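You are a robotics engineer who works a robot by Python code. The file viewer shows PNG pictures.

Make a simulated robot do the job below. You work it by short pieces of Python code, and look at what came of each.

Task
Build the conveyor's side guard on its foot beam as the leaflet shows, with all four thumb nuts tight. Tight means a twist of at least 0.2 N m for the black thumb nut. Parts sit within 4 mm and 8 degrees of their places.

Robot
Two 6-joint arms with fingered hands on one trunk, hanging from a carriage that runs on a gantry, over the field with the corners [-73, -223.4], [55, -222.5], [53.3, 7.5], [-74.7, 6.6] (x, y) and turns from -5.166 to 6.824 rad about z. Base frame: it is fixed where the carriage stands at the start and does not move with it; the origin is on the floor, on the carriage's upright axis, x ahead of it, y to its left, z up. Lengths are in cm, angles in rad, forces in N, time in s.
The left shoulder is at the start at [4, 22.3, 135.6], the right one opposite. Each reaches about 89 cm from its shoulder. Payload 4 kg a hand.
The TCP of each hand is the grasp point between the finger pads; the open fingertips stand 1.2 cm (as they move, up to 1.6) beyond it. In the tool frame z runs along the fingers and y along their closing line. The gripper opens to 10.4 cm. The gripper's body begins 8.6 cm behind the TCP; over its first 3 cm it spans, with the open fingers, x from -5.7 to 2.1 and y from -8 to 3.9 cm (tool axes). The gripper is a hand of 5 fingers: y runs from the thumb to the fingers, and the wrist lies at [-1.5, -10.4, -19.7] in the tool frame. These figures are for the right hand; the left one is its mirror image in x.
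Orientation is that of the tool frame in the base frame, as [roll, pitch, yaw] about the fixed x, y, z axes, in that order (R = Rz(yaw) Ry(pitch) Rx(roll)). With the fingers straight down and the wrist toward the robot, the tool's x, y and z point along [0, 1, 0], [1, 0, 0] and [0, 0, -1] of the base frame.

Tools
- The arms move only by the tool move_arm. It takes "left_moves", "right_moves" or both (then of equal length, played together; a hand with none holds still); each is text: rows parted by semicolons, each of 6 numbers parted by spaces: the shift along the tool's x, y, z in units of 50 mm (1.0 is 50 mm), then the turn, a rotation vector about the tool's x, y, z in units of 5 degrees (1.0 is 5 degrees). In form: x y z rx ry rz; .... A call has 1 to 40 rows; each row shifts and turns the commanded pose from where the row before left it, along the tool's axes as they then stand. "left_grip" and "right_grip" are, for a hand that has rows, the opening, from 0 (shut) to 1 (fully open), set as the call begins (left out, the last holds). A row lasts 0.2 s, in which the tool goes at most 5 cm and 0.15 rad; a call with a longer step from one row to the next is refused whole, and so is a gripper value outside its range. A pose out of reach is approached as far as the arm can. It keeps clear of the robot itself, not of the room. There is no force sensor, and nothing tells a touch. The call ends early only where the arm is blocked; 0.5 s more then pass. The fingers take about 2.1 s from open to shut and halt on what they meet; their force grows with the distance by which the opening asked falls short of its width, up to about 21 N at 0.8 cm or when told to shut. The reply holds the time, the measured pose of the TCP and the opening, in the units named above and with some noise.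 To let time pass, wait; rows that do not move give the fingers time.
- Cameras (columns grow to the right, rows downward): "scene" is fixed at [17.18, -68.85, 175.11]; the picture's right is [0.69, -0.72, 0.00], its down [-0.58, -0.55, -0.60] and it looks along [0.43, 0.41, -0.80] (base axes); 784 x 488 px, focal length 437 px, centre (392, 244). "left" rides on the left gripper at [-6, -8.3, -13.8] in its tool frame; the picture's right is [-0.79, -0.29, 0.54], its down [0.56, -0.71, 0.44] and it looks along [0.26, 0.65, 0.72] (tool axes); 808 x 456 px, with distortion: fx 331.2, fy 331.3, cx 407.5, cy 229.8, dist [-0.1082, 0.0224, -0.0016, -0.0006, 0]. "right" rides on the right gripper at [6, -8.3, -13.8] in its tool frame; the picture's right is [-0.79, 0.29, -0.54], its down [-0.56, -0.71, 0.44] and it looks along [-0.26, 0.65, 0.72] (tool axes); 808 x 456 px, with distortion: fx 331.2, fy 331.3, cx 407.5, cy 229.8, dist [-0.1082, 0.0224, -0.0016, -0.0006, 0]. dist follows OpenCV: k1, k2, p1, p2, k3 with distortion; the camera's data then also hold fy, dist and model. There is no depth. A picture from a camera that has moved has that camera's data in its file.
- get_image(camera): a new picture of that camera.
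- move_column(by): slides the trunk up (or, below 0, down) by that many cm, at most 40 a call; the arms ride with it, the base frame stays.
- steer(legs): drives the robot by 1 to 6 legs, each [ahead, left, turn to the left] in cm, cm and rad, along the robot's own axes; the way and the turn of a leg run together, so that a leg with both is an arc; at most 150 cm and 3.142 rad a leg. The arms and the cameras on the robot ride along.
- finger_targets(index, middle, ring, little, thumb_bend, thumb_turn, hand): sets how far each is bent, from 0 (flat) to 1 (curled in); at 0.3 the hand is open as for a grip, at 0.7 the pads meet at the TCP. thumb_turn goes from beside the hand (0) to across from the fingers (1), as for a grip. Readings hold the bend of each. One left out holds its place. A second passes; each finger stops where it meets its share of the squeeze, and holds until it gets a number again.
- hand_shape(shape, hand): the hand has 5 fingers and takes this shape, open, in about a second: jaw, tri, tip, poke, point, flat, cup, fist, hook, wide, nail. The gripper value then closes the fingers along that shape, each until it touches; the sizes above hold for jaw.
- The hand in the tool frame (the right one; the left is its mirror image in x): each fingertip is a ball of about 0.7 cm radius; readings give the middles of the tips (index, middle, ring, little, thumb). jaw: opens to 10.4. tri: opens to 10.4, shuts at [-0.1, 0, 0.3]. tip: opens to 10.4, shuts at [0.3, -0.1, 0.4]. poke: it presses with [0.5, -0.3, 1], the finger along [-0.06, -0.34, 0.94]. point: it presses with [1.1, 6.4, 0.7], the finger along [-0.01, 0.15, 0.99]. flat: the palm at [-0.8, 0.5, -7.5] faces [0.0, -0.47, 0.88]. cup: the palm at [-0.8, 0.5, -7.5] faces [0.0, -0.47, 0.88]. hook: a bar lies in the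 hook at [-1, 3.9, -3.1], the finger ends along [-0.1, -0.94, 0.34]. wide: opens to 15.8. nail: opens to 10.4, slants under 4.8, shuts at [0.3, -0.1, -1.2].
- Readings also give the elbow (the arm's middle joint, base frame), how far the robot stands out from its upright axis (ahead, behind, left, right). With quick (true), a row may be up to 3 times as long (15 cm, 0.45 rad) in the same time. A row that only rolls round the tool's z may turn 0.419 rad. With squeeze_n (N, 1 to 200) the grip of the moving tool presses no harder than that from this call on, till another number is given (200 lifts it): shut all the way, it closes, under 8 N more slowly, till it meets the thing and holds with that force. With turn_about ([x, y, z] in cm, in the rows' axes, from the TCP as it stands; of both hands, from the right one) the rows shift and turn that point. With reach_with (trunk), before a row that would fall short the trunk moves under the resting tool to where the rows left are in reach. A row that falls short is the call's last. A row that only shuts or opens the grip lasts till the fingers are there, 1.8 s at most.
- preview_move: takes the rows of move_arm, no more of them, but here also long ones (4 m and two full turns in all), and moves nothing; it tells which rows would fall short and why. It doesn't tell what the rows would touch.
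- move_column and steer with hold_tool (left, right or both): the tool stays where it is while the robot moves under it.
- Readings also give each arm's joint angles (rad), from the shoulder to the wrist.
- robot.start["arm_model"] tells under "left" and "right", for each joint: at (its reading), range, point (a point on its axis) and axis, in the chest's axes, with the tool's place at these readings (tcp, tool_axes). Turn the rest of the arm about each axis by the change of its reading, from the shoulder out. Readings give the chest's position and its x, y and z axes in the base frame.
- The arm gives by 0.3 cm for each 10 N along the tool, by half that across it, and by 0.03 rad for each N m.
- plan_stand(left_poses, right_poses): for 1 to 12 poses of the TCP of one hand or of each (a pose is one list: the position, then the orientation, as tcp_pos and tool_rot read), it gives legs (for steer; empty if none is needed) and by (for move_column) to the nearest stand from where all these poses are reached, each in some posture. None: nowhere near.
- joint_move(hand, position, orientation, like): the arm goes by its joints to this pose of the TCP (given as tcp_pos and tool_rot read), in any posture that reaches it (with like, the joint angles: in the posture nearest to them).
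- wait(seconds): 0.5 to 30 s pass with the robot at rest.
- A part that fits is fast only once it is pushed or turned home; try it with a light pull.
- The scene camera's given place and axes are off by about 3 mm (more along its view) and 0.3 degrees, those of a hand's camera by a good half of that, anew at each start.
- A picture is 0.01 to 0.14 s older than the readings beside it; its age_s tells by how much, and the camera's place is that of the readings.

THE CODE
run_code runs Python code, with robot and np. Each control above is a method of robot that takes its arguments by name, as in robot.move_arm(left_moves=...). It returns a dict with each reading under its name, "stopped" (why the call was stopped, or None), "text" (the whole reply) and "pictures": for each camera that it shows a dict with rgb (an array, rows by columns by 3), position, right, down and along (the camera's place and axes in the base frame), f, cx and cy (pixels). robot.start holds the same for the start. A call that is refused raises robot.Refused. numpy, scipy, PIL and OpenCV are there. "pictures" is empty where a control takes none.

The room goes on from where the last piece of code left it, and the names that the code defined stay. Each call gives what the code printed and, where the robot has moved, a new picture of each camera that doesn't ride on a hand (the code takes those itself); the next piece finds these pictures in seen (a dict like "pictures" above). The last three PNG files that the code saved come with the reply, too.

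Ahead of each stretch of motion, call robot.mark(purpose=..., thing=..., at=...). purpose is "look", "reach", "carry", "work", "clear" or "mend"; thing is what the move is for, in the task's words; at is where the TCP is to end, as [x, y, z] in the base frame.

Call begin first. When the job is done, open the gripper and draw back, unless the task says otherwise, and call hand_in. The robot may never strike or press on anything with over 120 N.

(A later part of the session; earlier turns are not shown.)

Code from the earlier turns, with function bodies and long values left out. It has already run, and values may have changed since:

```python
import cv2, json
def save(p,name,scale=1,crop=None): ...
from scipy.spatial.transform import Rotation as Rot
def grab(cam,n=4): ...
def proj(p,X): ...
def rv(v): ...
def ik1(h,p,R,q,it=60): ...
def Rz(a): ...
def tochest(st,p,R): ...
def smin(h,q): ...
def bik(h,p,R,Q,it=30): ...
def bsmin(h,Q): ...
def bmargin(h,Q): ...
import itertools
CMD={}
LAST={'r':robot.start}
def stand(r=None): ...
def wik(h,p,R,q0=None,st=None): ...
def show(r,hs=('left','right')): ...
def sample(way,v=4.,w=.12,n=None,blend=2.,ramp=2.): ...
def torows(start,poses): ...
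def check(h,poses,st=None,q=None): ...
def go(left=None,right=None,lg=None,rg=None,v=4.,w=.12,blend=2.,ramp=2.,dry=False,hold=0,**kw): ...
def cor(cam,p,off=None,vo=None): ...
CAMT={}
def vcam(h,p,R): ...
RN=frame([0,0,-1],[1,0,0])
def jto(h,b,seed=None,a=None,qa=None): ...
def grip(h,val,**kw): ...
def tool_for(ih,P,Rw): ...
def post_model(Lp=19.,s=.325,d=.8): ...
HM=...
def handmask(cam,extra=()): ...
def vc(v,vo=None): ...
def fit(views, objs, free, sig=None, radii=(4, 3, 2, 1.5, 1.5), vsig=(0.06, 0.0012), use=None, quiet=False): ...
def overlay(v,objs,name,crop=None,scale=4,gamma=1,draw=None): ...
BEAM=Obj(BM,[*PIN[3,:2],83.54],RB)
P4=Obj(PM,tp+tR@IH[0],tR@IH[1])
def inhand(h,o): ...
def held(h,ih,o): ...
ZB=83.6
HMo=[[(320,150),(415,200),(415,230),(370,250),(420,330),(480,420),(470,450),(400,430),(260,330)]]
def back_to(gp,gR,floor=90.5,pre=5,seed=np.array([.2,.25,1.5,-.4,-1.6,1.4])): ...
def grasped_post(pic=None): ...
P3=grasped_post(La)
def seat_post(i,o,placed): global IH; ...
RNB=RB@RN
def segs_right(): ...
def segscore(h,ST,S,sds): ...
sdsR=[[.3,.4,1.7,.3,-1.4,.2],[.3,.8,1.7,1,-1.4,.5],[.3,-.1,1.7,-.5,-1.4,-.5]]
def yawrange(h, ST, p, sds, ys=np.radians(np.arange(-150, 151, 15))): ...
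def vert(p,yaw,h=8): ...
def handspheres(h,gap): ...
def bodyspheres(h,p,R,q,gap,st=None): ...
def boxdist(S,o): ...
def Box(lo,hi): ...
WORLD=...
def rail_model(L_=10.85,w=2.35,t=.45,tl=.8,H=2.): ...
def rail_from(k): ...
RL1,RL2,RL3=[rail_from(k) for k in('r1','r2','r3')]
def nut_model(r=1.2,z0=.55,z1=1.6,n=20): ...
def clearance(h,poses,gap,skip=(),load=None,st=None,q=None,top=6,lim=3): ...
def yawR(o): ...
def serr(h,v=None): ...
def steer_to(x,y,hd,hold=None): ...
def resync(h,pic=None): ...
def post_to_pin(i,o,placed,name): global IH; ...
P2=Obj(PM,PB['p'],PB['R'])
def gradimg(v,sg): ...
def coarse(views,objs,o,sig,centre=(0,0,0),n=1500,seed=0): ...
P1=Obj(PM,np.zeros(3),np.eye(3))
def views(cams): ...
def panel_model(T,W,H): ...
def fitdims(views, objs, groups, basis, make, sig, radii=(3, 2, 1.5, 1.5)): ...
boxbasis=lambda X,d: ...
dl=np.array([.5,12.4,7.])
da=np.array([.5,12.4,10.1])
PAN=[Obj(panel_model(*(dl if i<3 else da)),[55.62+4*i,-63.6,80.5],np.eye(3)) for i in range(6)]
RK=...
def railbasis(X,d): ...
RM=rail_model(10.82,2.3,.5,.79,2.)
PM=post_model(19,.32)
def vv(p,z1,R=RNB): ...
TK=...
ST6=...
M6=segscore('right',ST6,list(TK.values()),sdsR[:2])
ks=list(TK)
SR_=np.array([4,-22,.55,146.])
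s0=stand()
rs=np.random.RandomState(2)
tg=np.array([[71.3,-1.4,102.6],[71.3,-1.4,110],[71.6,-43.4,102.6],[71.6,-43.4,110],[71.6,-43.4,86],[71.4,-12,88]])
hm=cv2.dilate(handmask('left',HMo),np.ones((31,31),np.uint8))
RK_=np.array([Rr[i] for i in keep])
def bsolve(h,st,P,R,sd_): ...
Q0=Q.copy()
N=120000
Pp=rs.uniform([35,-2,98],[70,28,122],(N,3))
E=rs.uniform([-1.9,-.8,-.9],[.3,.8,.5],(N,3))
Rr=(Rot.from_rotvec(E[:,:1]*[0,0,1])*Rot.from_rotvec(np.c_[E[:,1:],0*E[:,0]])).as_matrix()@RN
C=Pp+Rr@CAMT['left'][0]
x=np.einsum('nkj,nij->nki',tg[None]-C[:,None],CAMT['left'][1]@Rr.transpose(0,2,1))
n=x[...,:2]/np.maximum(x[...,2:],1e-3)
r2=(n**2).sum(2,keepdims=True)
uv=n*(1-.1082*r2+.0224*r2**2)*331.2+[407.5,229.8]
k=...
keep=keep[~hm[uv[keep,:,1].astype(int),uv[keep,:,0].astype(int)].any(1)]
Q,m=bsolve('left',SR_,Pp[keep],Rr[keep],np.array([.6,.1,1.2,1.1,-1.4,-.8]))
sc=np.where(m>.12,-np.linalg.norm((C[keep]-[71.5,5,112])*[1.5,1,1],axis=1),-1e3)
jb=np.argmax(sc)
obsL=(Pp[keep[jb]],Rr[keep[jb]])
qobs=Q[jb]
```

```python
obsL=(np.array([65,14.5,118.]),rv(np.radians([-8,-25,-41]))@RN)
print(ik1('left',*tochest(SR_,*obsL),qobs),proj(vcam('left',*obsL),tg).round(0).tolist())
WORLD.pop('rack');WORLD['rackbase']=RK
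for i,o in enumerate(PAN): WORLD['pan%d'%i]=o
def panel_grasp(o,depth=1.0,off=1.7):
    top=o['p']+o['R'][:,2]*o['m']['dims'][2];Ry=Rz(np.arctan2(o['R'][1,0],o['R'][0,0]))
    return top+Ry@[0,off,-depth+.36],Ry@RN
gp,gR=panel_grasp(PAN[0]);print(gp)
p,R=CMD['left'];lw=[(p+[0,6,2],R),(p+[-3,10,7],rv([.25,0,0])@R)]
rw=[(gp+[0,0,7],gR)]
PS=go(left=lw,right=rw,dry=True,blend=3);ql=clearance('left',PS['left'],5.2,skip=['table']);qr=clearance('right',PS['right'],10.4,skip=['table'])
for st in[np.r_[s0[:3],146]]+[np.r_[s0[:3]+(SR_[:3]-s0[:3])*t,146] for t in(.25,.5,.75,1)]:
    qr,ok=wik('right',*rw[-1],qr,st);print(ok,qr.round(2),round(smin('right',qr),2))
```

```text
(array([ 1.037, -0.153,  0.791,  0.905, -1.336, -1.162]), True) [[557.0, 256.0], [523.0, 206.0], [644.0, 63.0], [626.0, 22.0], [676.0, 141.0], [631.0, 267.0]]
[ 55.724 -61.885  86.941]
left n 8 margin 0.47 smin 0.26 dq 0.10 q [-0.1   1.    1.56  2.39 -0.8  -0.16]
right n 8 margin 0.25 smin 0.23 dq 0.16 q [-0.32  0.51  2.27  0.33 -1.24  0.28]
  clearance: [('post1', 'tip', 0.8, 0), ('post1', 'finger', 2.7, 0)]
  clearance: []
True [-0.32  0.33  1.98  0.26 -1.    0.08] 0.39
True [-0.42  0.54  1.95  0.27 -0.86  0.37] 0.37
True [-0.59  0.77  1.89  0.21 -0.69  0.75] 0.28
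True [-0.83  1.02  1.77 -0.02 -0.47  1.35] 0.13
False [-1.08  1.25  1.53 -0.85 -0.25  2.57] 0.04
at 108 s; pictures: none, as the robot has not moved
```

```python
TK['g1']=vv([55.7,-61.8,86.9],93);TK['blk']=vv([63.8,-61.7,86.9],93)
ST6=np.array(list(itertools.product([-6,-4,-2,0,2,4,6,8],[-28,-26,-24,-22,-20,-18,-16,-14],[.35,.4,.45,.5,.55,.6,.65],[138,141,144,147,150])),float)
M6=segscore('right',ST6,list(TK.values()),sdsR[:2]);ks=list(TK);print(ks)
for sub in [ks,[k for k in ks if k!='a3']]:
    ii=[ks.index(k) for k in sub]
    for j in np.argsort(-M6[ii].min(0))[:8]: print('  ',ST6[j],M6[:,j].round(2))
    print()
```

```text
['g1', 'blk', 'a1', 'a2', 'a3', 'b1', 'b2', 'b3', 'r3', 'r2', 'cap', 'cap2']
   [  6.  -24.    0.6 150. ] [0.16 0.3  0.35 0.34 0.3  0.17 0.43 0.52 0.17 0.46 0.23 0.45]
   [  6.   -22.     0.55 150.  ] [0.17 0.31 0.35 0.34 0.27 0.15 0.42 0.53 0.15 0.46 0.24 0.43]
   [  6.   -26.     0.65 150.  ] [0.15 0.29 0.33 0.35 0.32 0.2  0.45 0.51 0.18 0.46 0.23 0.47]
   [  4.  -20.    0.5 147. ] [0.15 0.35 0.39 0.36 0.23 0.15 0.42 0.48 0.15 0.58 0.26 0.44]
   [  4.   -24.     0.55 147.  ] [0.18 0.37 0.41 0.41 0.35 0.15 0.4  0.45 0.14 0.59 0.21 0.41]
   [  4.  -26.    0.6 147. ] [0.13 0.33 0.38 0.41 0.37 0.18 0.42 0.44 0.15 0.59 0.21 0.43]
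   [  2.   -22.     0.55 147.  ] [0.16 0.35 0.38 0.35 0.2  0.13 0.46 0.5  0.19 0.58 0.29 0.48]
   [  8.   -28.     0.65 150.  ] [0.14 0.32 0.36 0.39 0.38 0.14 0.38 0.46 0.13 0.47 0.15 0.39]

   [  4.  -18.    0.5 150. ] [ 0.2   0.28  0.31  0.23 -1.    0.19  0.46  0.59  0.2   0.45  0.33  0.48]
   [  0.   -18.     0.45 144.  ] [ 0.2   0.39  0.4   0.28 -1.    0.18  0.44  0.47  0.18  0.67  0.32  0.46]
   [  2.   -16.     0.45 147.  ] [ 0.22  0.32  0.33  0.17 -1.    0.19  0.46  0.54  0.2   0.57  0.35  0.48]
   [  2.  -14.    0.4 144. ] [ 0.17  0.36  0.37  0.22 -1.    0.16  0.44  0.47  0.17  0.66  0.35  0.46]
   [  0.   -16.     0.45 144.  ] [ 0.16  0.35  0.36  0.2  -1.    0.21  0.47  0.49  0.21  0.66  0.38  0.5 ]
   [  4.   -16.     0.45 147.  ] [ 0.16  0.32  0.35  0.29 -1.    0.16  0.44  0.52  0.17  0.57  0.32  0.46]
   [  6.  -24.    0.6 150. ] [0.16 0.3  0.35 0.34 0.3  0.17 0.43 0.52 0.17 0.46 0.23 0.45]
   [  2.  -18.    0.5 147. ] [ 0.16  0.32  0.35  0.27 -1.    0.21  0.47  0.53  0.21  0.57  0.35  0.5 ]
at 108 s; pictures: none, as the robot has not moved
```

```python
SR_=np.array([4,-22,.53,148.])
rw=[(gp+[0,0,8],gR),(gp+[0,0,3.5],gR)]
PS=go(left=lw,right=rw,dry=True,blend=3);qr=clearance('right',PS['right'],5,skip=['table'])
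ok_all=True
for st in[np.r_[s0[:3],148]]+[np.r_[s0[:3]+(SR_[:3]-s0[:3])*t,148] for t in(.25,.5,.75,.9,1)]:
    qr,ok=wik('right',*rw[-1],qr,st);print(ok,qr.round(2),round(smin('right',qr),2));ok_all&=ok
path=sample([(gp,gR),(gp+[0,0,4],gR),(np.array([59,-54,97.]),gR),(np.array([62,-35,108.]),RNB),(np.array([66,-10,111.]),RNB),(np.array([71.4,-6.7,110]),RNB),(np.array([71.4,-6.7,90]),RNB)])
print(check('right',path,SR_,qr)[1]);print(ik1('left',*tochest(SR_,*obsL),qobs))
assert ok_all
robot.mark(purpose='clear',thing='fourth post',at=lw[-1][0].tolist())
grip('left',.52)
robot.mark(purpose='reach',thing='first grey panel',at=gp.tolist())
go(left=lw,right=rw,rg=.24,blend=3,v=3)
def column_to(z,hold=None):
    s0=stand();r=robot.move_column(by=float(z-s0[3]),**({'hold_tool':hold} if hold else {}));LAST['r']=r;dz=stand()[3]-s0[3]
    for h in CMD:
        if hold not in(h,'both'): CMD[h]=(CMD[h][0]+[0,0,dz],CMD[h][1])
    show(r);return r
print(LAST['r']['right_fingertips'])
Rp=grab('right');save(Rp,'r.png',2)
```

```text
left n 9 margin 0.47 smin 0.26 dq 0.09 q [-0.1   1.    1.56  2.39 -0.8  -0.16]
right n 9 margin 0.23 smin 0.22 dq 0.16 q [-0.33  0.43  2.17  0.3  -1.16  0.2 ]
  clearance: [('pan1', 'tip', 1.8, 8)]
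True [-0.29  0.26  1.8   0.25 -0.85 -0.  ] 0.41
True [-0.36  0.43  1.77  0.26 -0.75  0.24] 0.39
True [-0.46  0.59  1.71  0.24 -0.63  0.52] 0.33
True [-0.59  0.75  1.63  0.16 -0.49  0.86] 0.24
True [-0.69  0.83  1.56  0.06 -0.39  1.11] 0.18
True [-0.75  0.88  1.5  -0.05 -0.31  1.33] 0.13
n 24 margin 0.13 smin 0.10 dq 0.22 q [ 0.71 -0.15  0.34 -0.82 -0.65  1.16]
(array([ 1.008, -0.129,  0.788,  0.92 , -1.316, -1.188]), True)
t 109.2 stopped None stand [ 19.05  -25.45   -0.055 135.74 ]
  left [71.57 -1.04 94.96] [2.472, 1.521, 0.957] gap 5.26 err [ 0.    0.05 -0.05] rot [ 0.1 -0.1 -0.3] q [ 0.09  0.56  1.31  2.22 -0.96 -0.21]
  tips [[-0.94, 3.33, 0.35], [1.03, 3.32, 0.34], [2.89, 3.41, 0.0], [4.99, 3.36, -1.14], [-0.03, -3.54, 0.3]] bend [0.5, 0.49, 0.49, 0.5, 0.5, 1.0]
t 111.5 stopped None stand [ 19.05  -25.46   -0.055 135.74 ]
  left [ 68.6    9.05 101.86] [2.993, 1.274, 1.48] gap 5.35 err [ 0.03  0.14 -0.15] rot [ 0.3 -0.   0. ] q [-0.1   1.    1.56  2.39 -0.79 -0.17]
  right [ 55.73 -61.92  90.54] [-3.138, -0.004, 1.575] gap 2.52 err [ 0.01 -0.03  0.1 ] rot [ 0.2  0.2 -0. ] q [-0.32  0.44  2.18  0.3  -1.17  0.2 ]
[[0.67, 1.93, 0.38], [-0.96, 1.91, 0.45], [-2.75, 1.97, -0.1], [-4.66, 2.08, -1.18], [0.02, -2.04, 0.37]]
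at 111 s; pictures: scene, r.png
```

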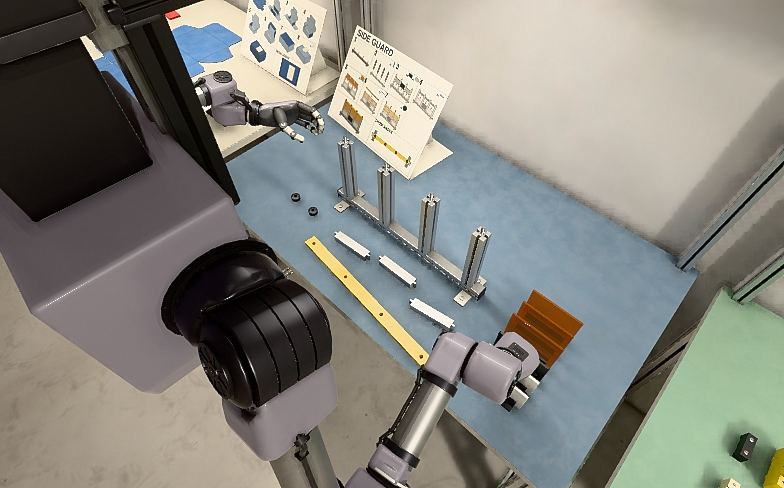

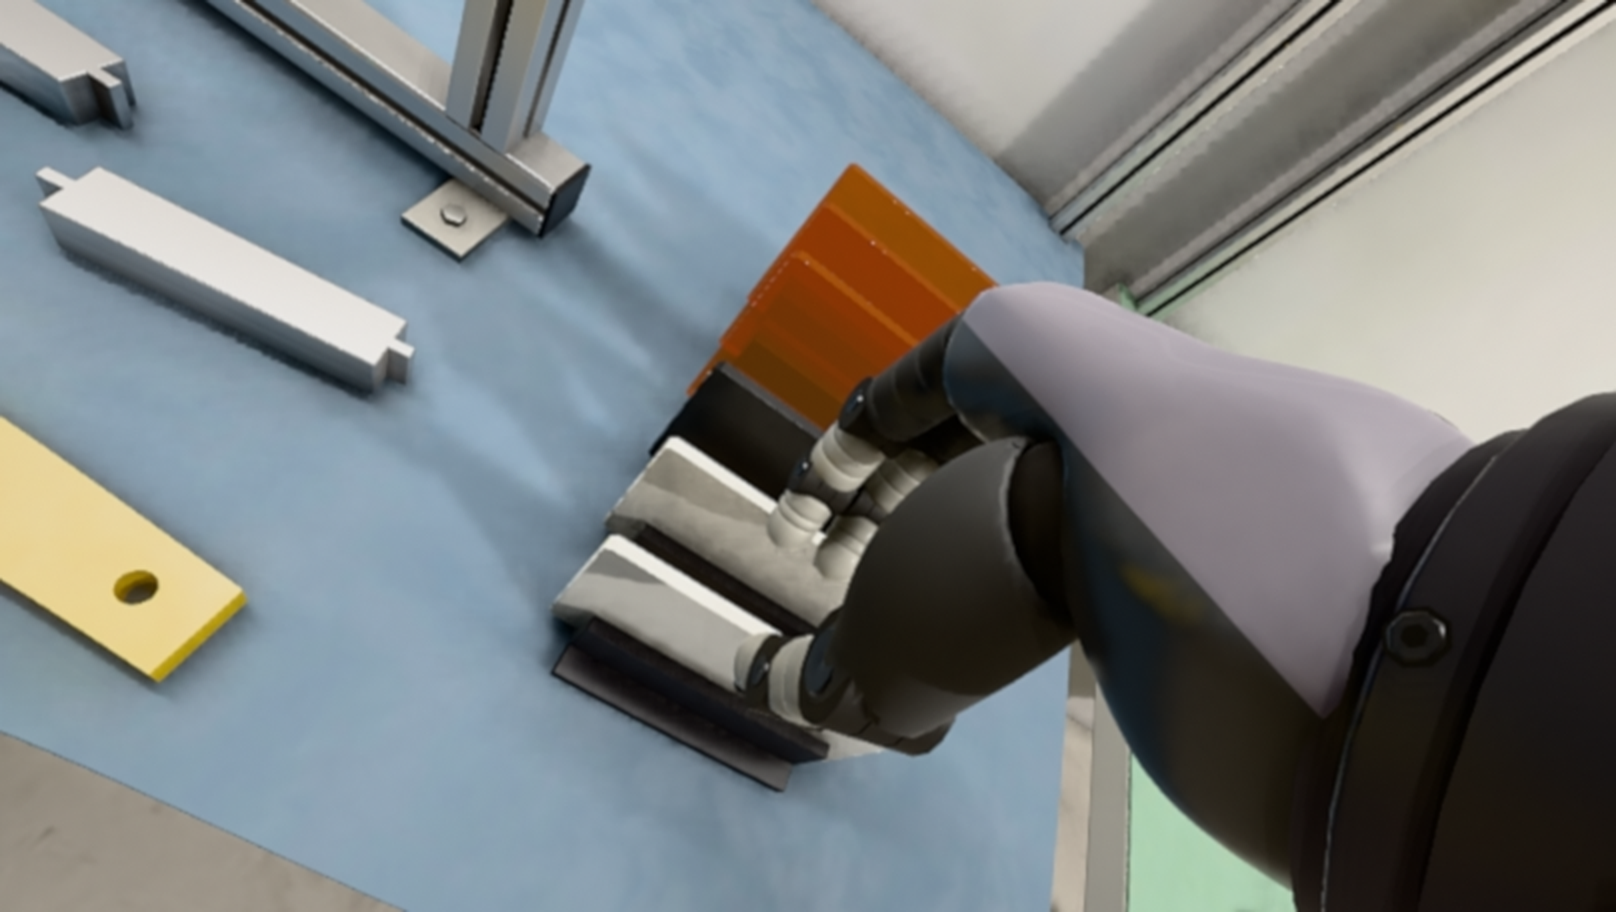

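```python
TA={'g2':vv([59.8,-61.8,86.9],92),'blk':vv([63.8,-61.7,86.9],92),'b1':vv([71.4,-6.6,89.8],110.3),'b3':vv([71.6,-34.6,89.8],110.3),'r3':vv([60.5,-11.6,81.4],88),'r2':vv([59.5,-40.2,81.4],90),
'a1':vv([67.8,-61.7,89.8],95),'a3':vv([75.8,-61.7,89.8],95),'b1a':vv([71.4,-6.6,101.5],112.8),'cap':vv([51.7,-25,81.2],90)}
ST6=np.array(list(itertools.product([-4,-2,0,2,4,6,8],[-28,-26,-24,-22,-20,-18,-16,-14],[.4,.45,.5,.55,.6,.65,.7],[138,141,144,147,150])),float)
M6=segscore('right',ST6,list(TA.values()),sdsR[:2]);ks=list(TA);print(ks)
for sub in [ks,[k for k in ks if k!='a3']]:
    ii=[ks.index(k) for k in sub]
    for j in np.argsort(-M6[ii].min(0))[:6]: print('  ',ST6[j],M6[:,j].round(2))
    print()
vs=views(('right',));fit(vs,PAN+[RK,BEAM,P4],PAN[:3],use=PAN[:3]+[BEAM],sig=[.15,.15,.05,.002,.02,.01],radii=(3,2,1.5));print(serr('right',vs[0]))
overlay(vs[0],PAN+[RK,BEAM,P4],'r.png',(180,60,520,400),4,draw=PAN+[BEAM])
```

```text
['g2', 'blk', 'b1', 'b3', 'r3', 'r2', 'a1', 'a3', 'b1a', 'cap']
   [  2.  -22.    0.6 147. ] [0.21 0.29 0.26 0.59 0.24 0.57 0.31 0.22 0.26 0.34]
   [  4.   -20.     0.55 147.  ] [0.2  0.3  0.21 0.57 0.2  0.57 0.31 0.25 0.21 0.31]
   [  4.   -26.     0.65 147.  ] [0.2  0.27 0.23 0.52 0.2  0.58 0.25 0.35 0.23 0.25]
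   [  6.   -26.     0.65 150.  ] [0.23 0.29 0.21 0.58 0.19 0.46 0.31 0.32 0.2  0.23]
   [  4.  -24.    0.6 147. ] [0.22 0.31 0.21 0.53 0.19 0.58 0.3  0.34 0.2  0.25]
   [  6.  -28.    0.7 150. ] [0.21 0.28 0.19 0.57 0.21 0.47 0.28 0.33 0.23 0.23]

   [ -2.   -14.     0.45 141.  ] [ 0.27  0.35  0.27  0.53  0.26  0.7   0.34 -1.    0.27  0.45]
   [ -2.  -14.    0.5 144. ] [ 0.25  0.27  0.31  0.62  0.32  0.6   0.25 -1.    0.33  0.49]
   [  0.   -14.     0.45 144.  ] [ 0.29  0.32  0.25  0.58  0.25  0.64  0.32 -1.    0.25  0.43]
   [ -4.   -16.     0.45 138.  ] [ 0.26  0.4   0.27  0.47  0.25  0.79  0.38 -1.    0.26  0.43]
   [  2.  -16.    0.5 147. ] [ 0.26  0.28  0.25  0.63  0.25  0.55  0.31 -1.    0.25  0.4 ]
   [ -4.   -14.     0.45 138.  ] [ 0.24  0.37  0.3   0.49  0.28  0.75  0.34 -1.    0.29  0.48]

fit [('r', 129, 0.28), ('r', 118, 0.27), ('r', 98, 0.31), ('r', 85, 0.32)]
  p [ 55.77 -63.5   80.57] +- [0.06 0.03 0.05] rot vs beam [-0.02 -0.32  0.13] +- [0.11 0.37 0.33]
  p [ 59.85 -63.42  80.53] +- [0.07 0.03 0.05] rot vs beam [ 0.11 -0.95 -0.07] +- [0.11 0.43 0.44]
  p [ 63.86 -63.48  80.46] +- [0.09 0.03 0.05] rot vs beam [ 0.07 -0.69 -0.28] +- [0.11 0.68 0.5 ]
  vo [[-0.02, -0.03, 0.01, -0.03, 0.02, 0.0]]
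[-0.022 -0.054  0.107]
at 111 s; pictures: r.png
```

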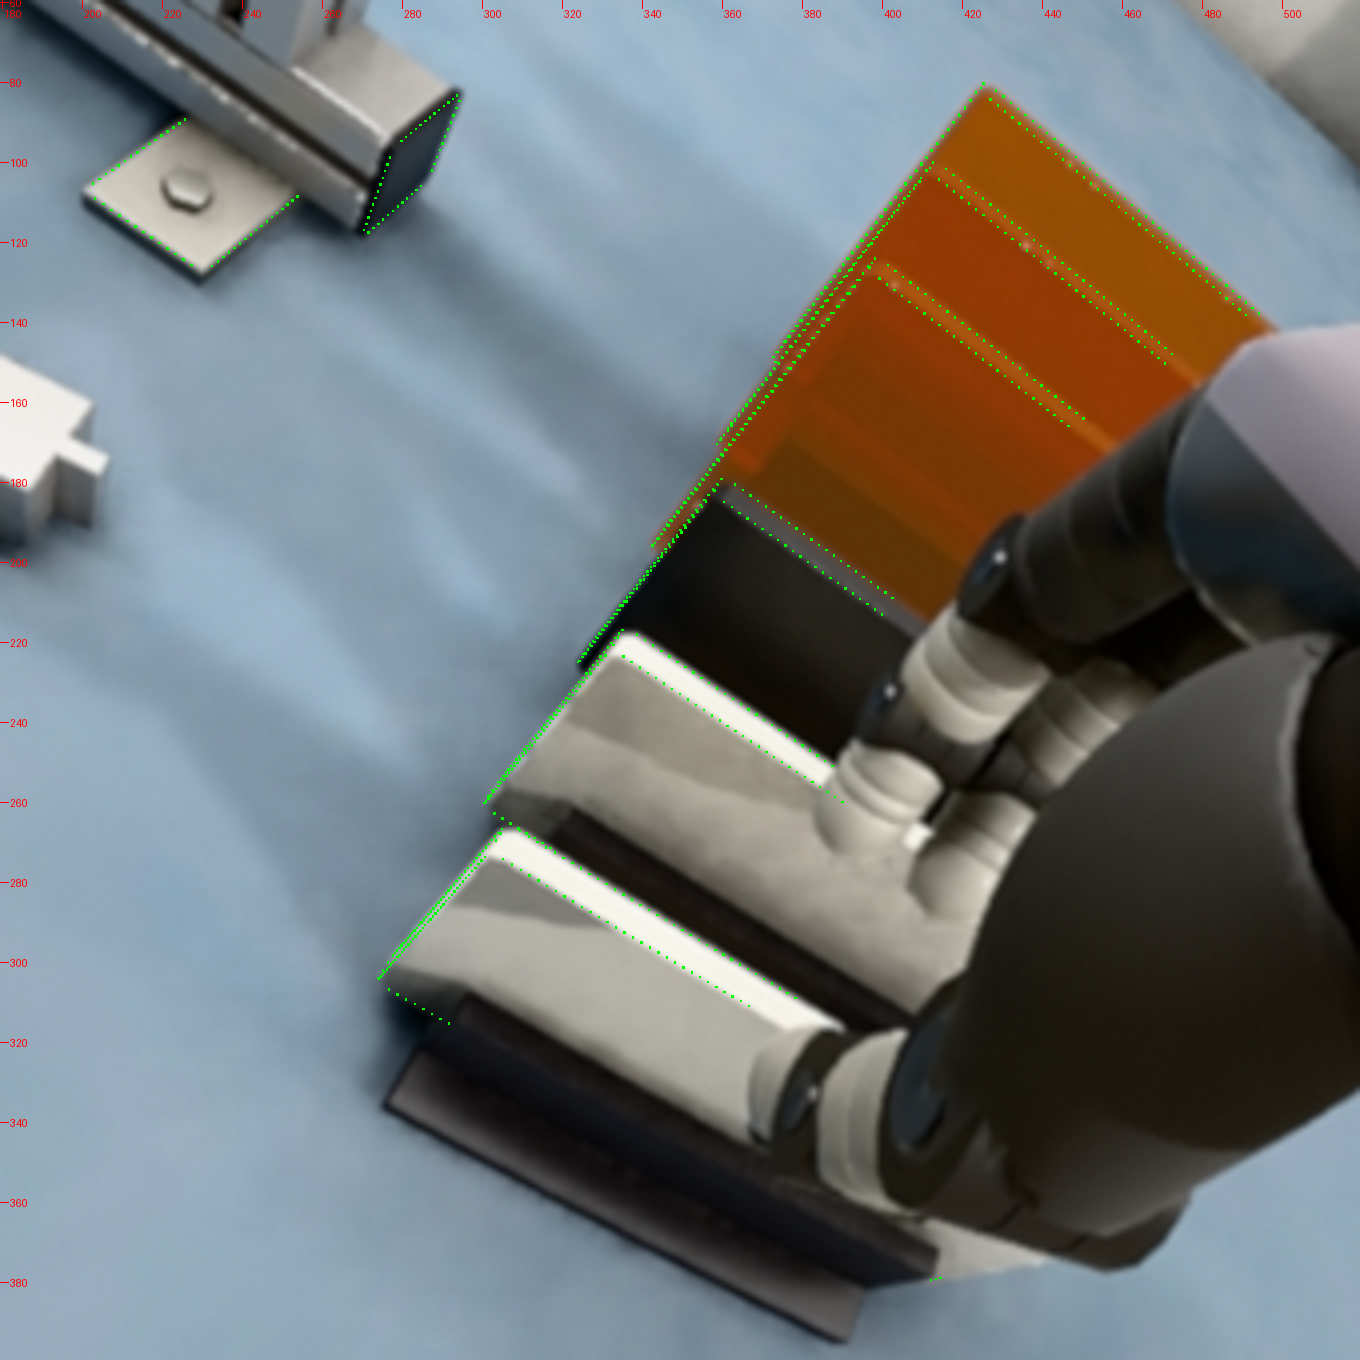

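```python
SR_=np.array([3,-21.5,.58,146.5])
gp,gR=panel_grasp(PAN[0]);gp=gp-[0,-.05,.1]
go(right=[(gp,gR)],v=1.5)
r=grip('right',0)
o=PAN[0];IHp=inhand('right',o)
Rg=grab('right',3);save(Rg,'r.png',1.5)
assert r['right_finger_gap']<.8
```

```text
t 113.0 stopped None stand [ 19.05  -25.46   -0.055 135.74 ]
  right [ 55.69 -61.71  87.05] [-3.138, -0.004, 1.575] gap 2.49 err [-0.02  0.04  0.21] rot [ 0.2  0.2 -0.3] q [-0.33  0.37  2.08  0.28 -1.09  0.14]
t 114.7 stopped None stand [ 19.06  -25.45   -0.055 135.74 ]
  right [ 55.74 -61.72  87.06] [-3.141, -0.004, 1.58] gap 0.0 err [0.03 0.03 0.22] rot [ 0.2  0.  -0. ] q [-0.32  0.37  2.08  0.28 -1.09  0.13]
  tips [[0.6, 0.49, 0.36], [-0.98, 0.65, 0.39], [-2.71, 0.56, 0.08], [-4.4, 0.33, -1.18], [0.02, -0.89, 0.29]] bend [0.7, 0.7, 0.7, 0.71, 0.69, 1.0]
at 115 s; pictures: scene, r.png
```

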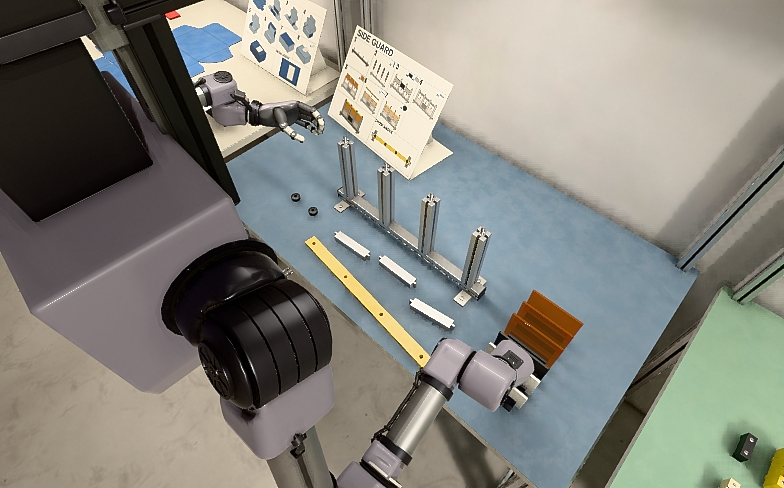

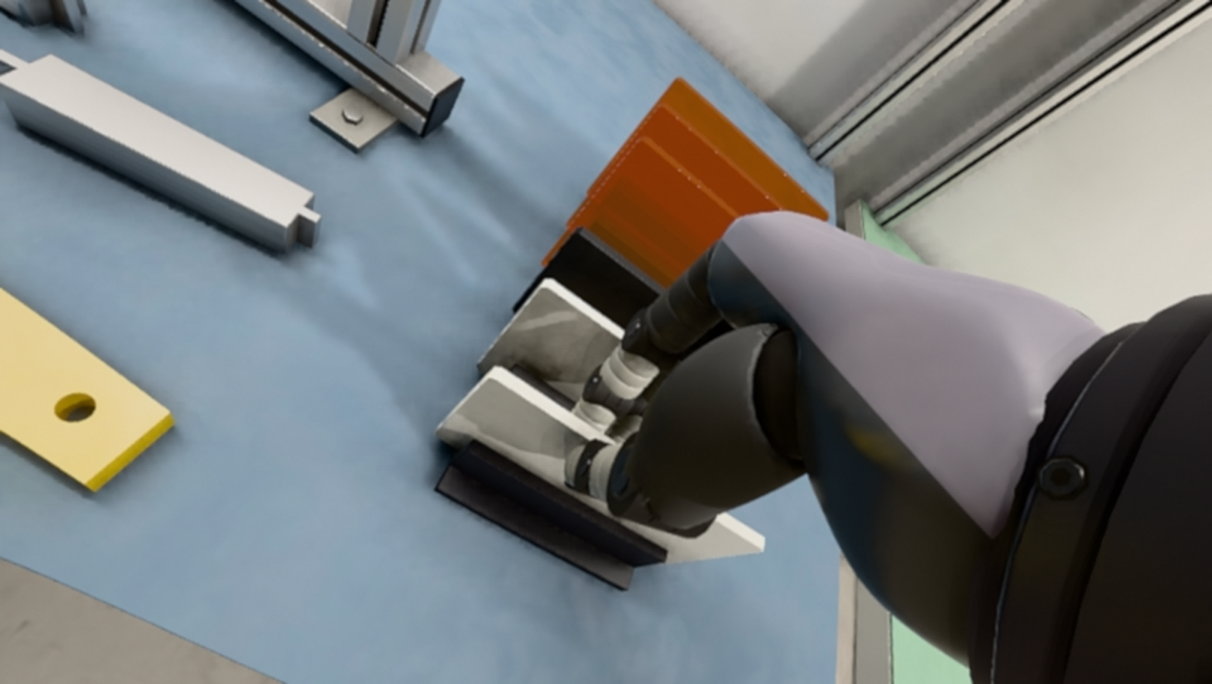

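```python
robot.mark(purpose='carry',thing='first grey panel',at=[71.4,-6.7,110])
column_to(146.5)
held('right',IHp,o);WORLD.pop('pan0')
vs=views(('right',));coarse(vs,[o],o,[.2,.2,.2,.02,.06,.04],(0,0,6));fit(vs,[o,BEAM,P4],[o],use=[o,BEAM],radii=(3,2,1.5))
overlay(vs[0],[o,BEAM,P4],'r.png',(180,160,560,456),4,draw=[o,BEAM]);print(LAST['r']['right_fingertips'])
```

```text
t 116.5 stopped None stand [ 19.02  -25.5    -0.055 146.44 ]
  left [ 68.61   8.99 112.63] [2.992, 1.276, 1.479] gap 5.35 err [ 0.04  0.08 -0.08] rot [ 0.2 -0.   0. ] q [-0.1   1.    1.56  2.39 -0.8  -0.17]
  right [ 55.64 -61.82  97.65] [-3.141, -0.004, 1.579] gap 0.0 err [-0.07 -0.07  0.11] rot [ 0.2  0.  -0.1] q [-0.33  0.37  2.08  0.28 -1.08  0.13]
  coarse [ 0.13 -0.01 -0.33] [ 0.2  2.5 -4.5]
fit [('r', 201, 0.17), ('r', 84, 0.24)]
  p [ 55.21 -63.4   91.45] +- [0.05 0.03 0.08] rot vs beam [ 0.13  1.29 -6.42] +- [0.22 0.18 0.2 ]
  vo [[-0.03, 0.02, -0.01, 0.01, 0.03, 0.02]]
[[0.6, 0.49, 0.36], [-1.03, 0.48, 0.45], [-2.64, 0.35, -0.04], [-4.39, 0.17, -1.21], [0.12, -0.79, 0.22]]
at 117 s; pictures: scene, r.png
```

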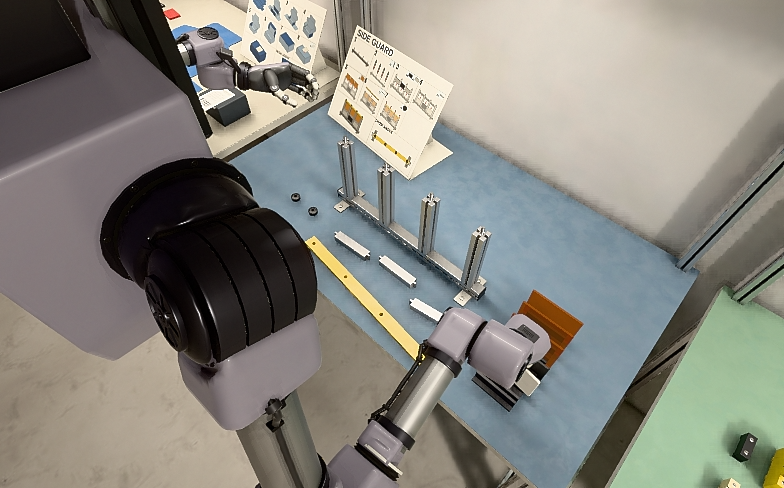

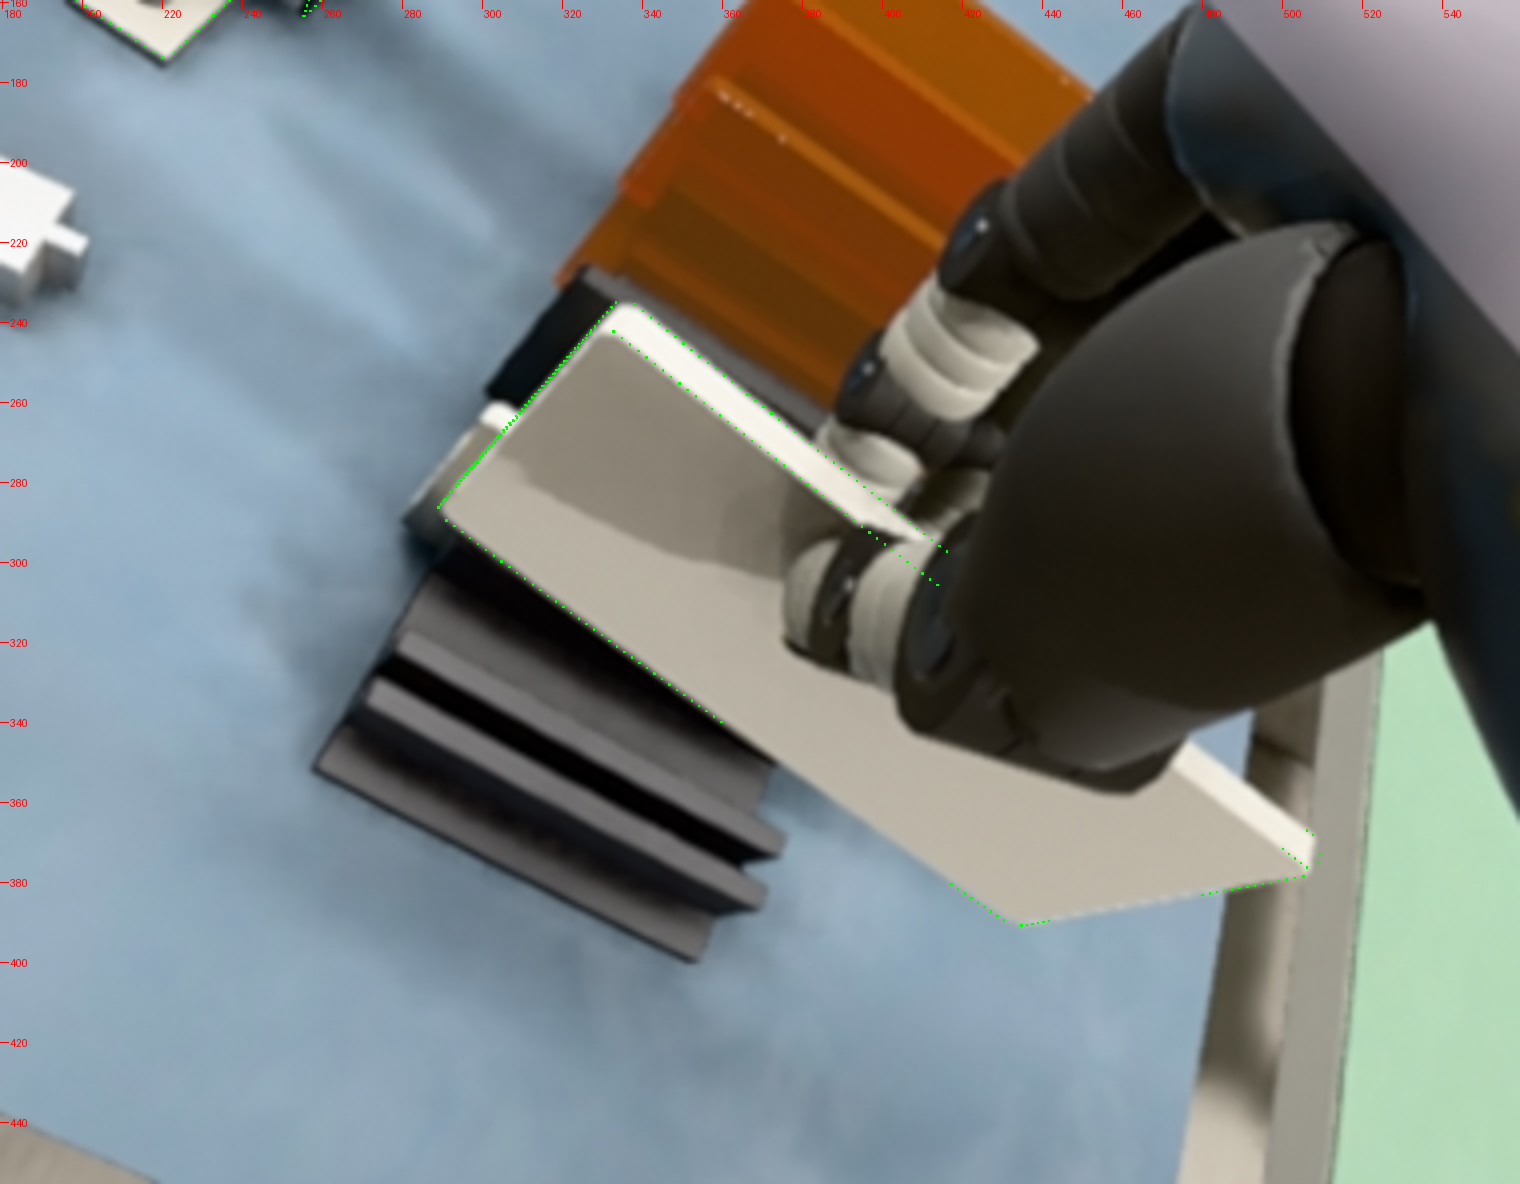

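```python
HMC=np.array([(378,264),(386,238),(410,203),(430,181),(476,153),(498,136),(808,125),(808,456),(645,456),(588,422),(558,367),(533,325),(497,344),(472,366),(453,366),(403,349),(370,327),(368,296),(383,285)],float)
def handmask(cam,extra=()):
    m=np.zeros((488,784) if cam=='scene' else (456,808),np.uint8)
    if cam!='scene':
        if LAST['r'][cam+'_finger_gap']<1:
            P=HMC.copy()
            if cam=='left': P[:,0]=810-P[:,0]
        else:
            P=HM.copy()
            if cam=='right': P[:,0]=810-P[:,0]
        cv2.fillPoly(m,[P.astype(np.int32)],1)
        c=cor(cam,vcam(cam,np.zeros(3),np.eye(3)))
        for t,base in zip(LAST['r'][cam+'_fingertips'],[(0,1,-4)]*4+[(0,-1,-4.5)]):
            a=proj(c,t);b=proj(c,np.array(t)+base);rr=int(331*.95/np.linalg.norm(np.array(t)-c['position']))
            cv2.line(m,tuple(int(x) for x in a),tuple(int(x) for x in b),1,2*rr)
    for e in extra: cv2.fillPoly(m,[np.array(e,np.int32)],1)
    return m
IHp=inhand('right',o)
r=steer_to(*SR_[:3]);resync('left');resync('right')
POSTS=[P1,P2,P3,P4]
def slotpose(b,z):
    # middle between the two posts' axes at height z, and the frame of the bay
    A,B=[P['p']+P['R'][:,2]*(z-P['p'][2])/P['R'][2,2] for P in POSTS[b:b+2]];d=A-B
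    return (A+B)/2,Rz(np.arctan2(d[1],d[0])-np.pi/2)
c,Rb=slotpose(0,102.6);tgt=tool_for(IHp,[c[0],c[1],103.6],Rb);print(tgt[0])
p,R=CMD['right']
rw=[(p+[2,6,8],R),(tgt[0]+[-6,-3,1.5],tgt[1]),(tgt[0]+[-1,0,.6],tgt[1]),tgt]
lw=jto('left',obsL,qobs)
PS=go(left=lw,right=rw,dry=True,blend=3)
clearance('left',PS['left'],5.3,skip=['table']);q=clearance('right',PS['right'],0,load=(IHp,o['m']))
print(robot.preview_move(left_moves=torows(CMD['left'],PS['left']),right_moves=torows(CMD['right'],PS['right']))['text'])
```

```text
t 118.8 stopped None stand [  2.93  -21.29    0.576 146.3  ]
  left [ 22.66  35.79 112.63] [2.984, 1.277, 2.103] gap 5.35 err [0.   0.07 0.06] rot [ 0.2 -0.   0.1] q [-0.1   1.    1.56  2.39 -0.79 -0.17]
  right [ 53.9  -28.94  97.78] [-3.141, -0.004, 2.208] gap 0.0 err [-0.04 -0.01  0.38] rot [ 0.2  0.2 -0.2] q [-0.32  0.37  2.08  0.28 -1.09  0.13]
  resync left [ 22.66  35.79 112.63] [ 22.58  35.78 112.6 ] [ 22.53  35.71 112.52]
  resync right [ 53.9  -28.94  97.78] [ 53.99 -29.09  97.65] [ 53.93 -28.93  97.7 ]
[ 71.612  -6.772 109.696]
left n 18 margin 0.21 smin 0.09 dq 0.12 q [ 1.14 -0.19  0.57  0.93 -1.25 -1.25]
right n 18 margin 0.20 smin 0.30 dq 0.10 q [ 0.59 -0.15  1.33 -0.43 -1.32  0.47]
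  clearance: []
  clearance: [('post2', 'load', 0.4, 16), ('post1', 'load', 0.5, 17)]
every row is in reach
left fingertips at the last pose, as now bent (base frame): [[66.9, 11.7, 119.1], [68.1, 13.1, 119.1], [69.3, 14.6, 119.6], [70.2, 16.5, 120.7], [62.8, 16.5, 116.2]]
right fingertips at the last pose, as now bent (base frame): [[72.2, -6.0, 109.4], [72.3, -7.6, 109.4], [72.4, -9.2, 109.8], [72.4, -11.0, 111.0], [70.9, -6.7, 109.5]]
at 119 s; pictures: scene
```

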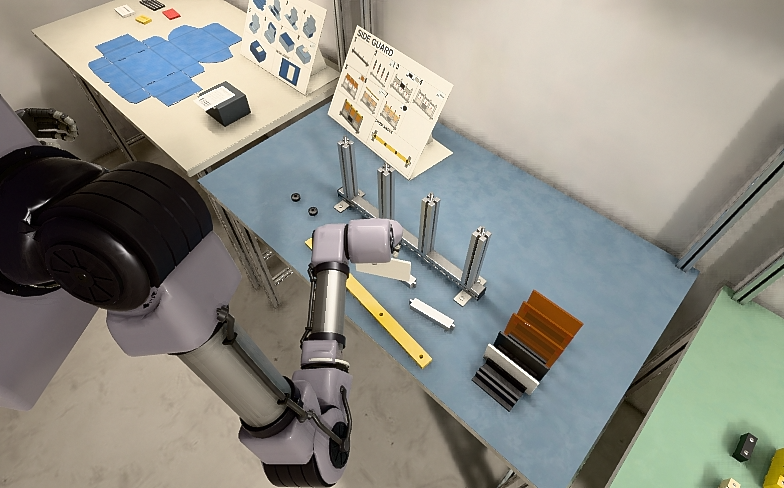

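```python
rw=[(p+[2,6,8],R),(tgt[0]+[-6,-2,2.5],tgt[1]),(tgt[0]+[0,0,1.8],tgt[1]),tgt]
PS=go(left=lw,right=rw,dry=True,blend=1.5,ramp=3);q=clearance('right',PS['right'],0,load=(IHp,o['m']))
go(left=lw,right=rw,blend=1.5,ramp=3);held('right',IHp,o)
G=[BEAM]+POSTS
vs=views(('left','right'));save(vs[0]['p'],'l.png',2);save(vs[1]['p'],'r.png',2)
```

```text
left n 19 margin 0.21 smin 0.09 dq 0.13 q [ 1.14 -0.19  0.57  0.92 -1.25 -1.25]
right n 19 margin 0.18 smin 0.30 dq 0.10 q [ 0.59 -0.15  1.33 -0.43 -1.32  0.47]
  clearance: [('post1', 'load', 0.5, 18), ('post2', 'load', 0.5, 17)]
t 123.1 stopped None stand [  2.92  -21.28    0.576 146.3  ]
  left [ 65.02  14.48 117.95] [2.693, -0.023, 0.848] gap 5.35 err [ 0.02 -0.02 -0.05] rot [-0.1 -0.  -0. ] q [ 1.14 -0.19  0.57  0.93 -1.25 -1.25]
  right [ 71.58  -6.64 109.77] [3.123, 0.001, 1.699] gap 0.0 err [-0.03  0.13  0.07] rot [0.1 0.2 0. ] q [ 0.59 -0.15  1.32 -0.43 -1.33  0.47]
at 123 s; pictures: scene, l.png, r.png
```

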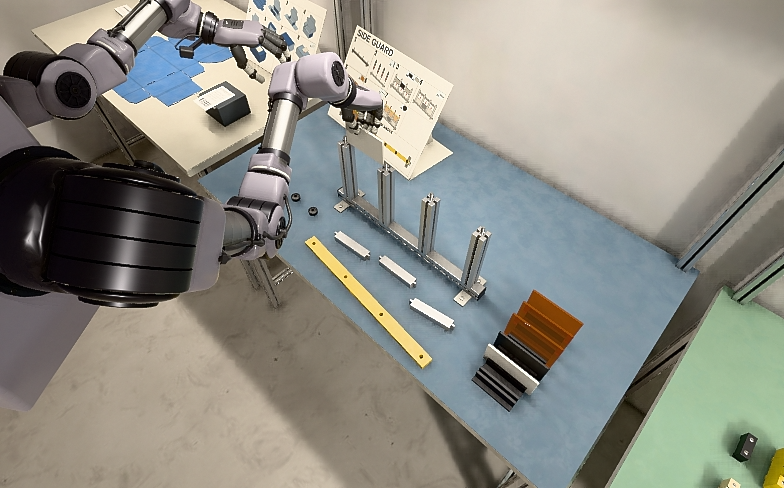

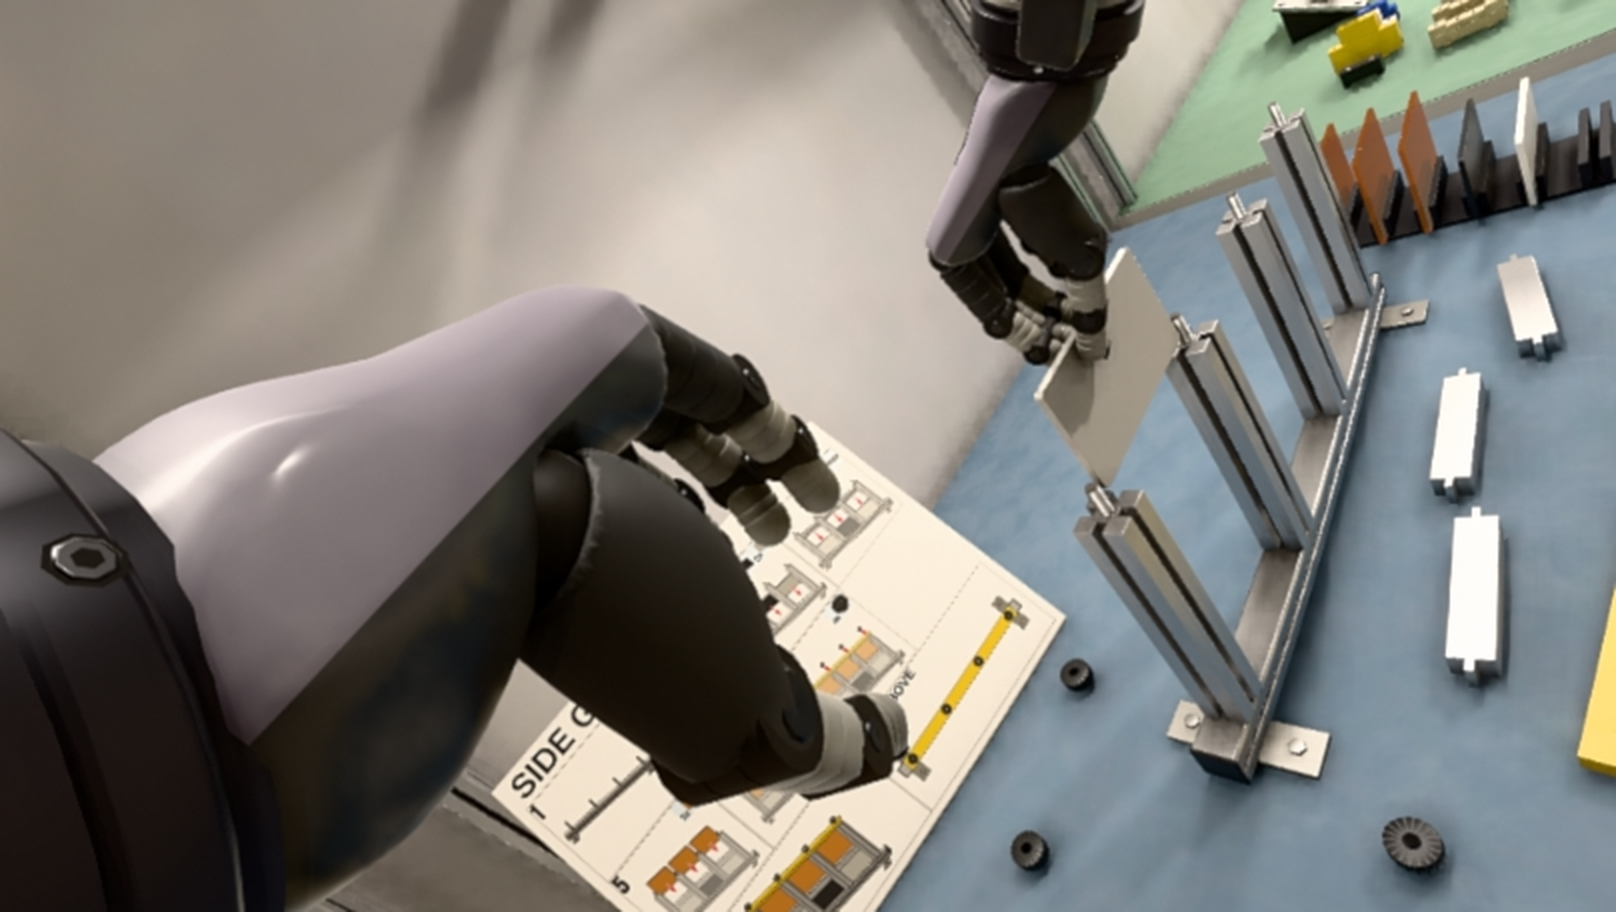

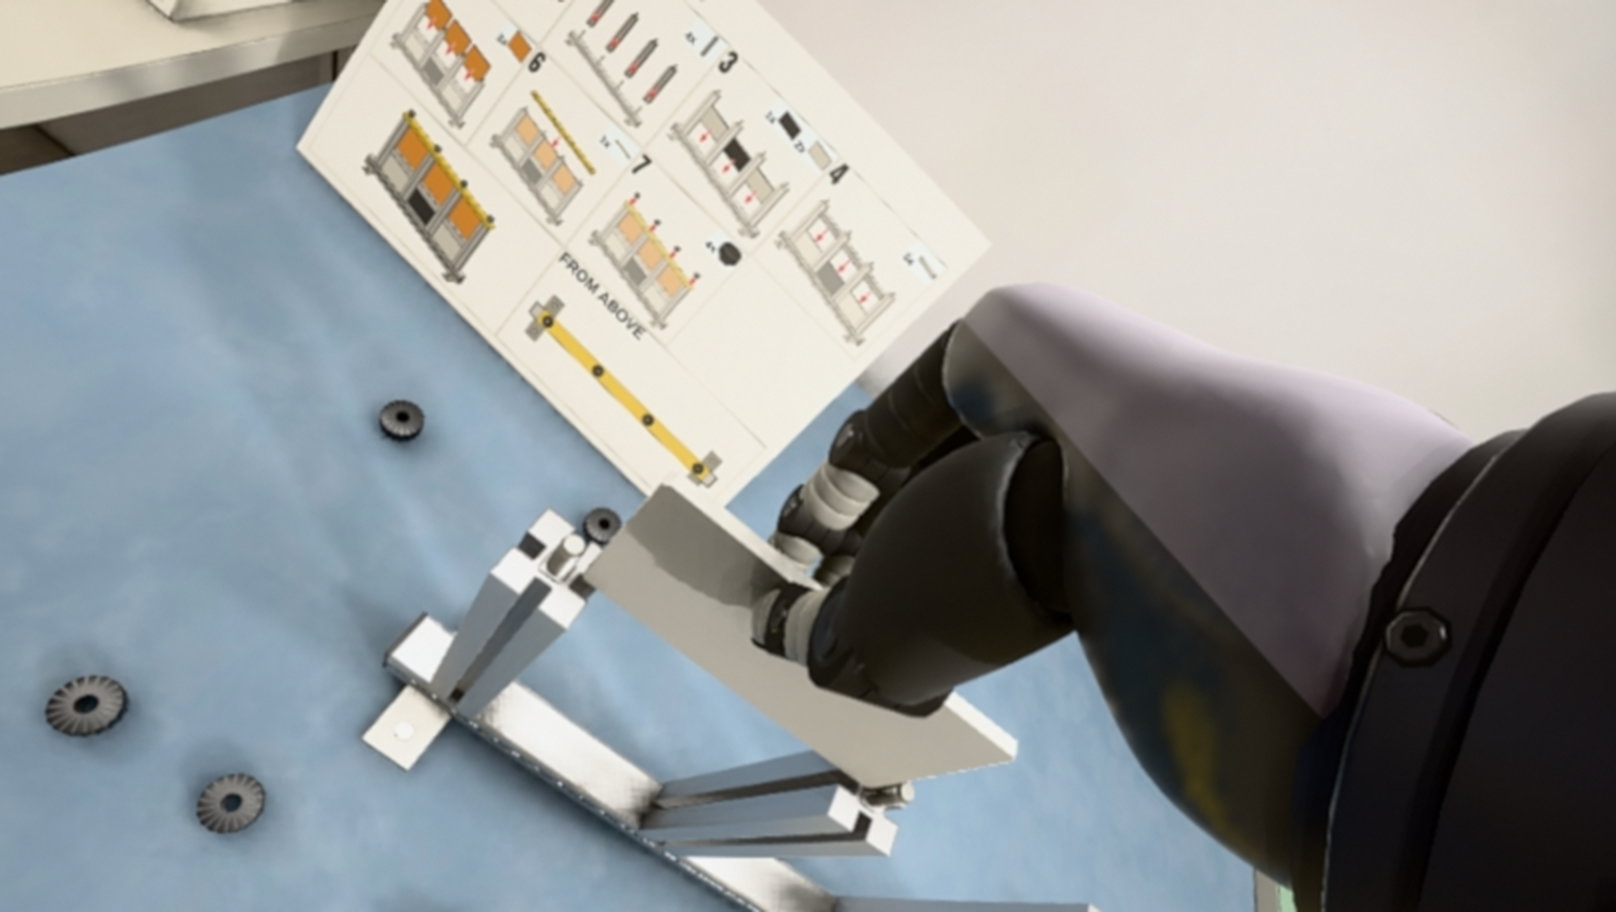

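```python
def bayreport(b,o,zc=None):
    T,W,H=o['m']['dims'] if 'dims' in o['m'] else (.5,12.4,2.)
    out=[]
    for P,s in((POSTS[b],1),(POSTS[b+1],-1)):
        X=o['p']+o['R']@[0,s*W/2,0];l=(X-P['p'])@P['R'];out.append([l[0],l[1]+s*.8,l[2]-19])
    print('  corners vs slots (across, along, height): left',np.round(out[0],3),'right',np.round(out[1],3));return np.array(out)
def measure(b,o,vs=None,do_coarse=True,pic=True,extra=()):
    vs=vs or views(('left','right'));objs=G+[o]+list(extra)
    if do_coarse: coarse(vs,objs,o,[.15,.15,.15,.01,.03,.02],(0,0,3),n=800)
    ps=[.04,.04,.03,.008,.008,.02]
    for P in POSTS[b:b+2]: P['p'][2]=ZB
    fit(vs,objs,[o,POSTS[b],POSTS[b+1]],use=[o,BEAM,POSTS[b],POSTS[b+1]],sig=[[.5,.5,.5,.1,.1,.1],ps,ps],radii=(2.5,2,1.5,1.2,1.2))
    e=bayreport(b,o)
    if pic:
        for v in vs:
            pts=np.atleast_2d(proj(vc(v),[o['p']+o['R']@[0,s*8.5,z] for s in(-1,1) for z in(-3.5,o['m']['B'][0][1][2]+.5)]));lo=np.maximum(pts.min(0)-15,0).astype(int);hi=np.minimum(pts.max(0)+15,[808,456]).astype(int)
            overlay(v,objs,v['cam'][0]+'.png',(*lo,*hi),min(9,1400/(hi[0]-lo[0]),1100/(hi[1]-lo[1])),draw=[o]+POSTS[b:b+2])
    return vs,e
vs,e=measure(0,o,vs)
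```

```text
coarse [ 0.08  0.22 -0.25] [-0.   0.6 -0.6]
fit [('l', 101, 0.24), ('l', 88, 0.16), ('l', 368, 0.17), ('l', 320, 0.1), ('r', 229, 0.2), ('r', 52, 0.21), ('r', 299, 0.22), ('r', 423, 0.14)]
  p [ 71.45  -8.34 103.43] +- [0.03 0.03 0.04] rot vs beam [-0.16  0.64 -0.27] +- [0.18 0.15 0.14]
  p [71.34 -1.39 83.58] +- [0.03 0.02 0.03] rot vs beam [ 0.   -0.01  0.28] +- [0.07 0.1  0.36]
  p [ 71.41 -15.44  83.59] +- [0.03 0.03 0.03] rot vs beam [0.08 0.06 0.48] +- [0.14 0.1  0.33]
  vo [[-0.01, 0.01, -0.02, 0.03, -0.0, -0.05], [0.06, 0.03, -0.09, 0.07, -0.01, 0.05]]
  corners vs slots (across, along, height): left [0.08  0.052 0.831] right [0.05  0.127 0.85 ]
at 123 s; pictures: l.png, r.png
```

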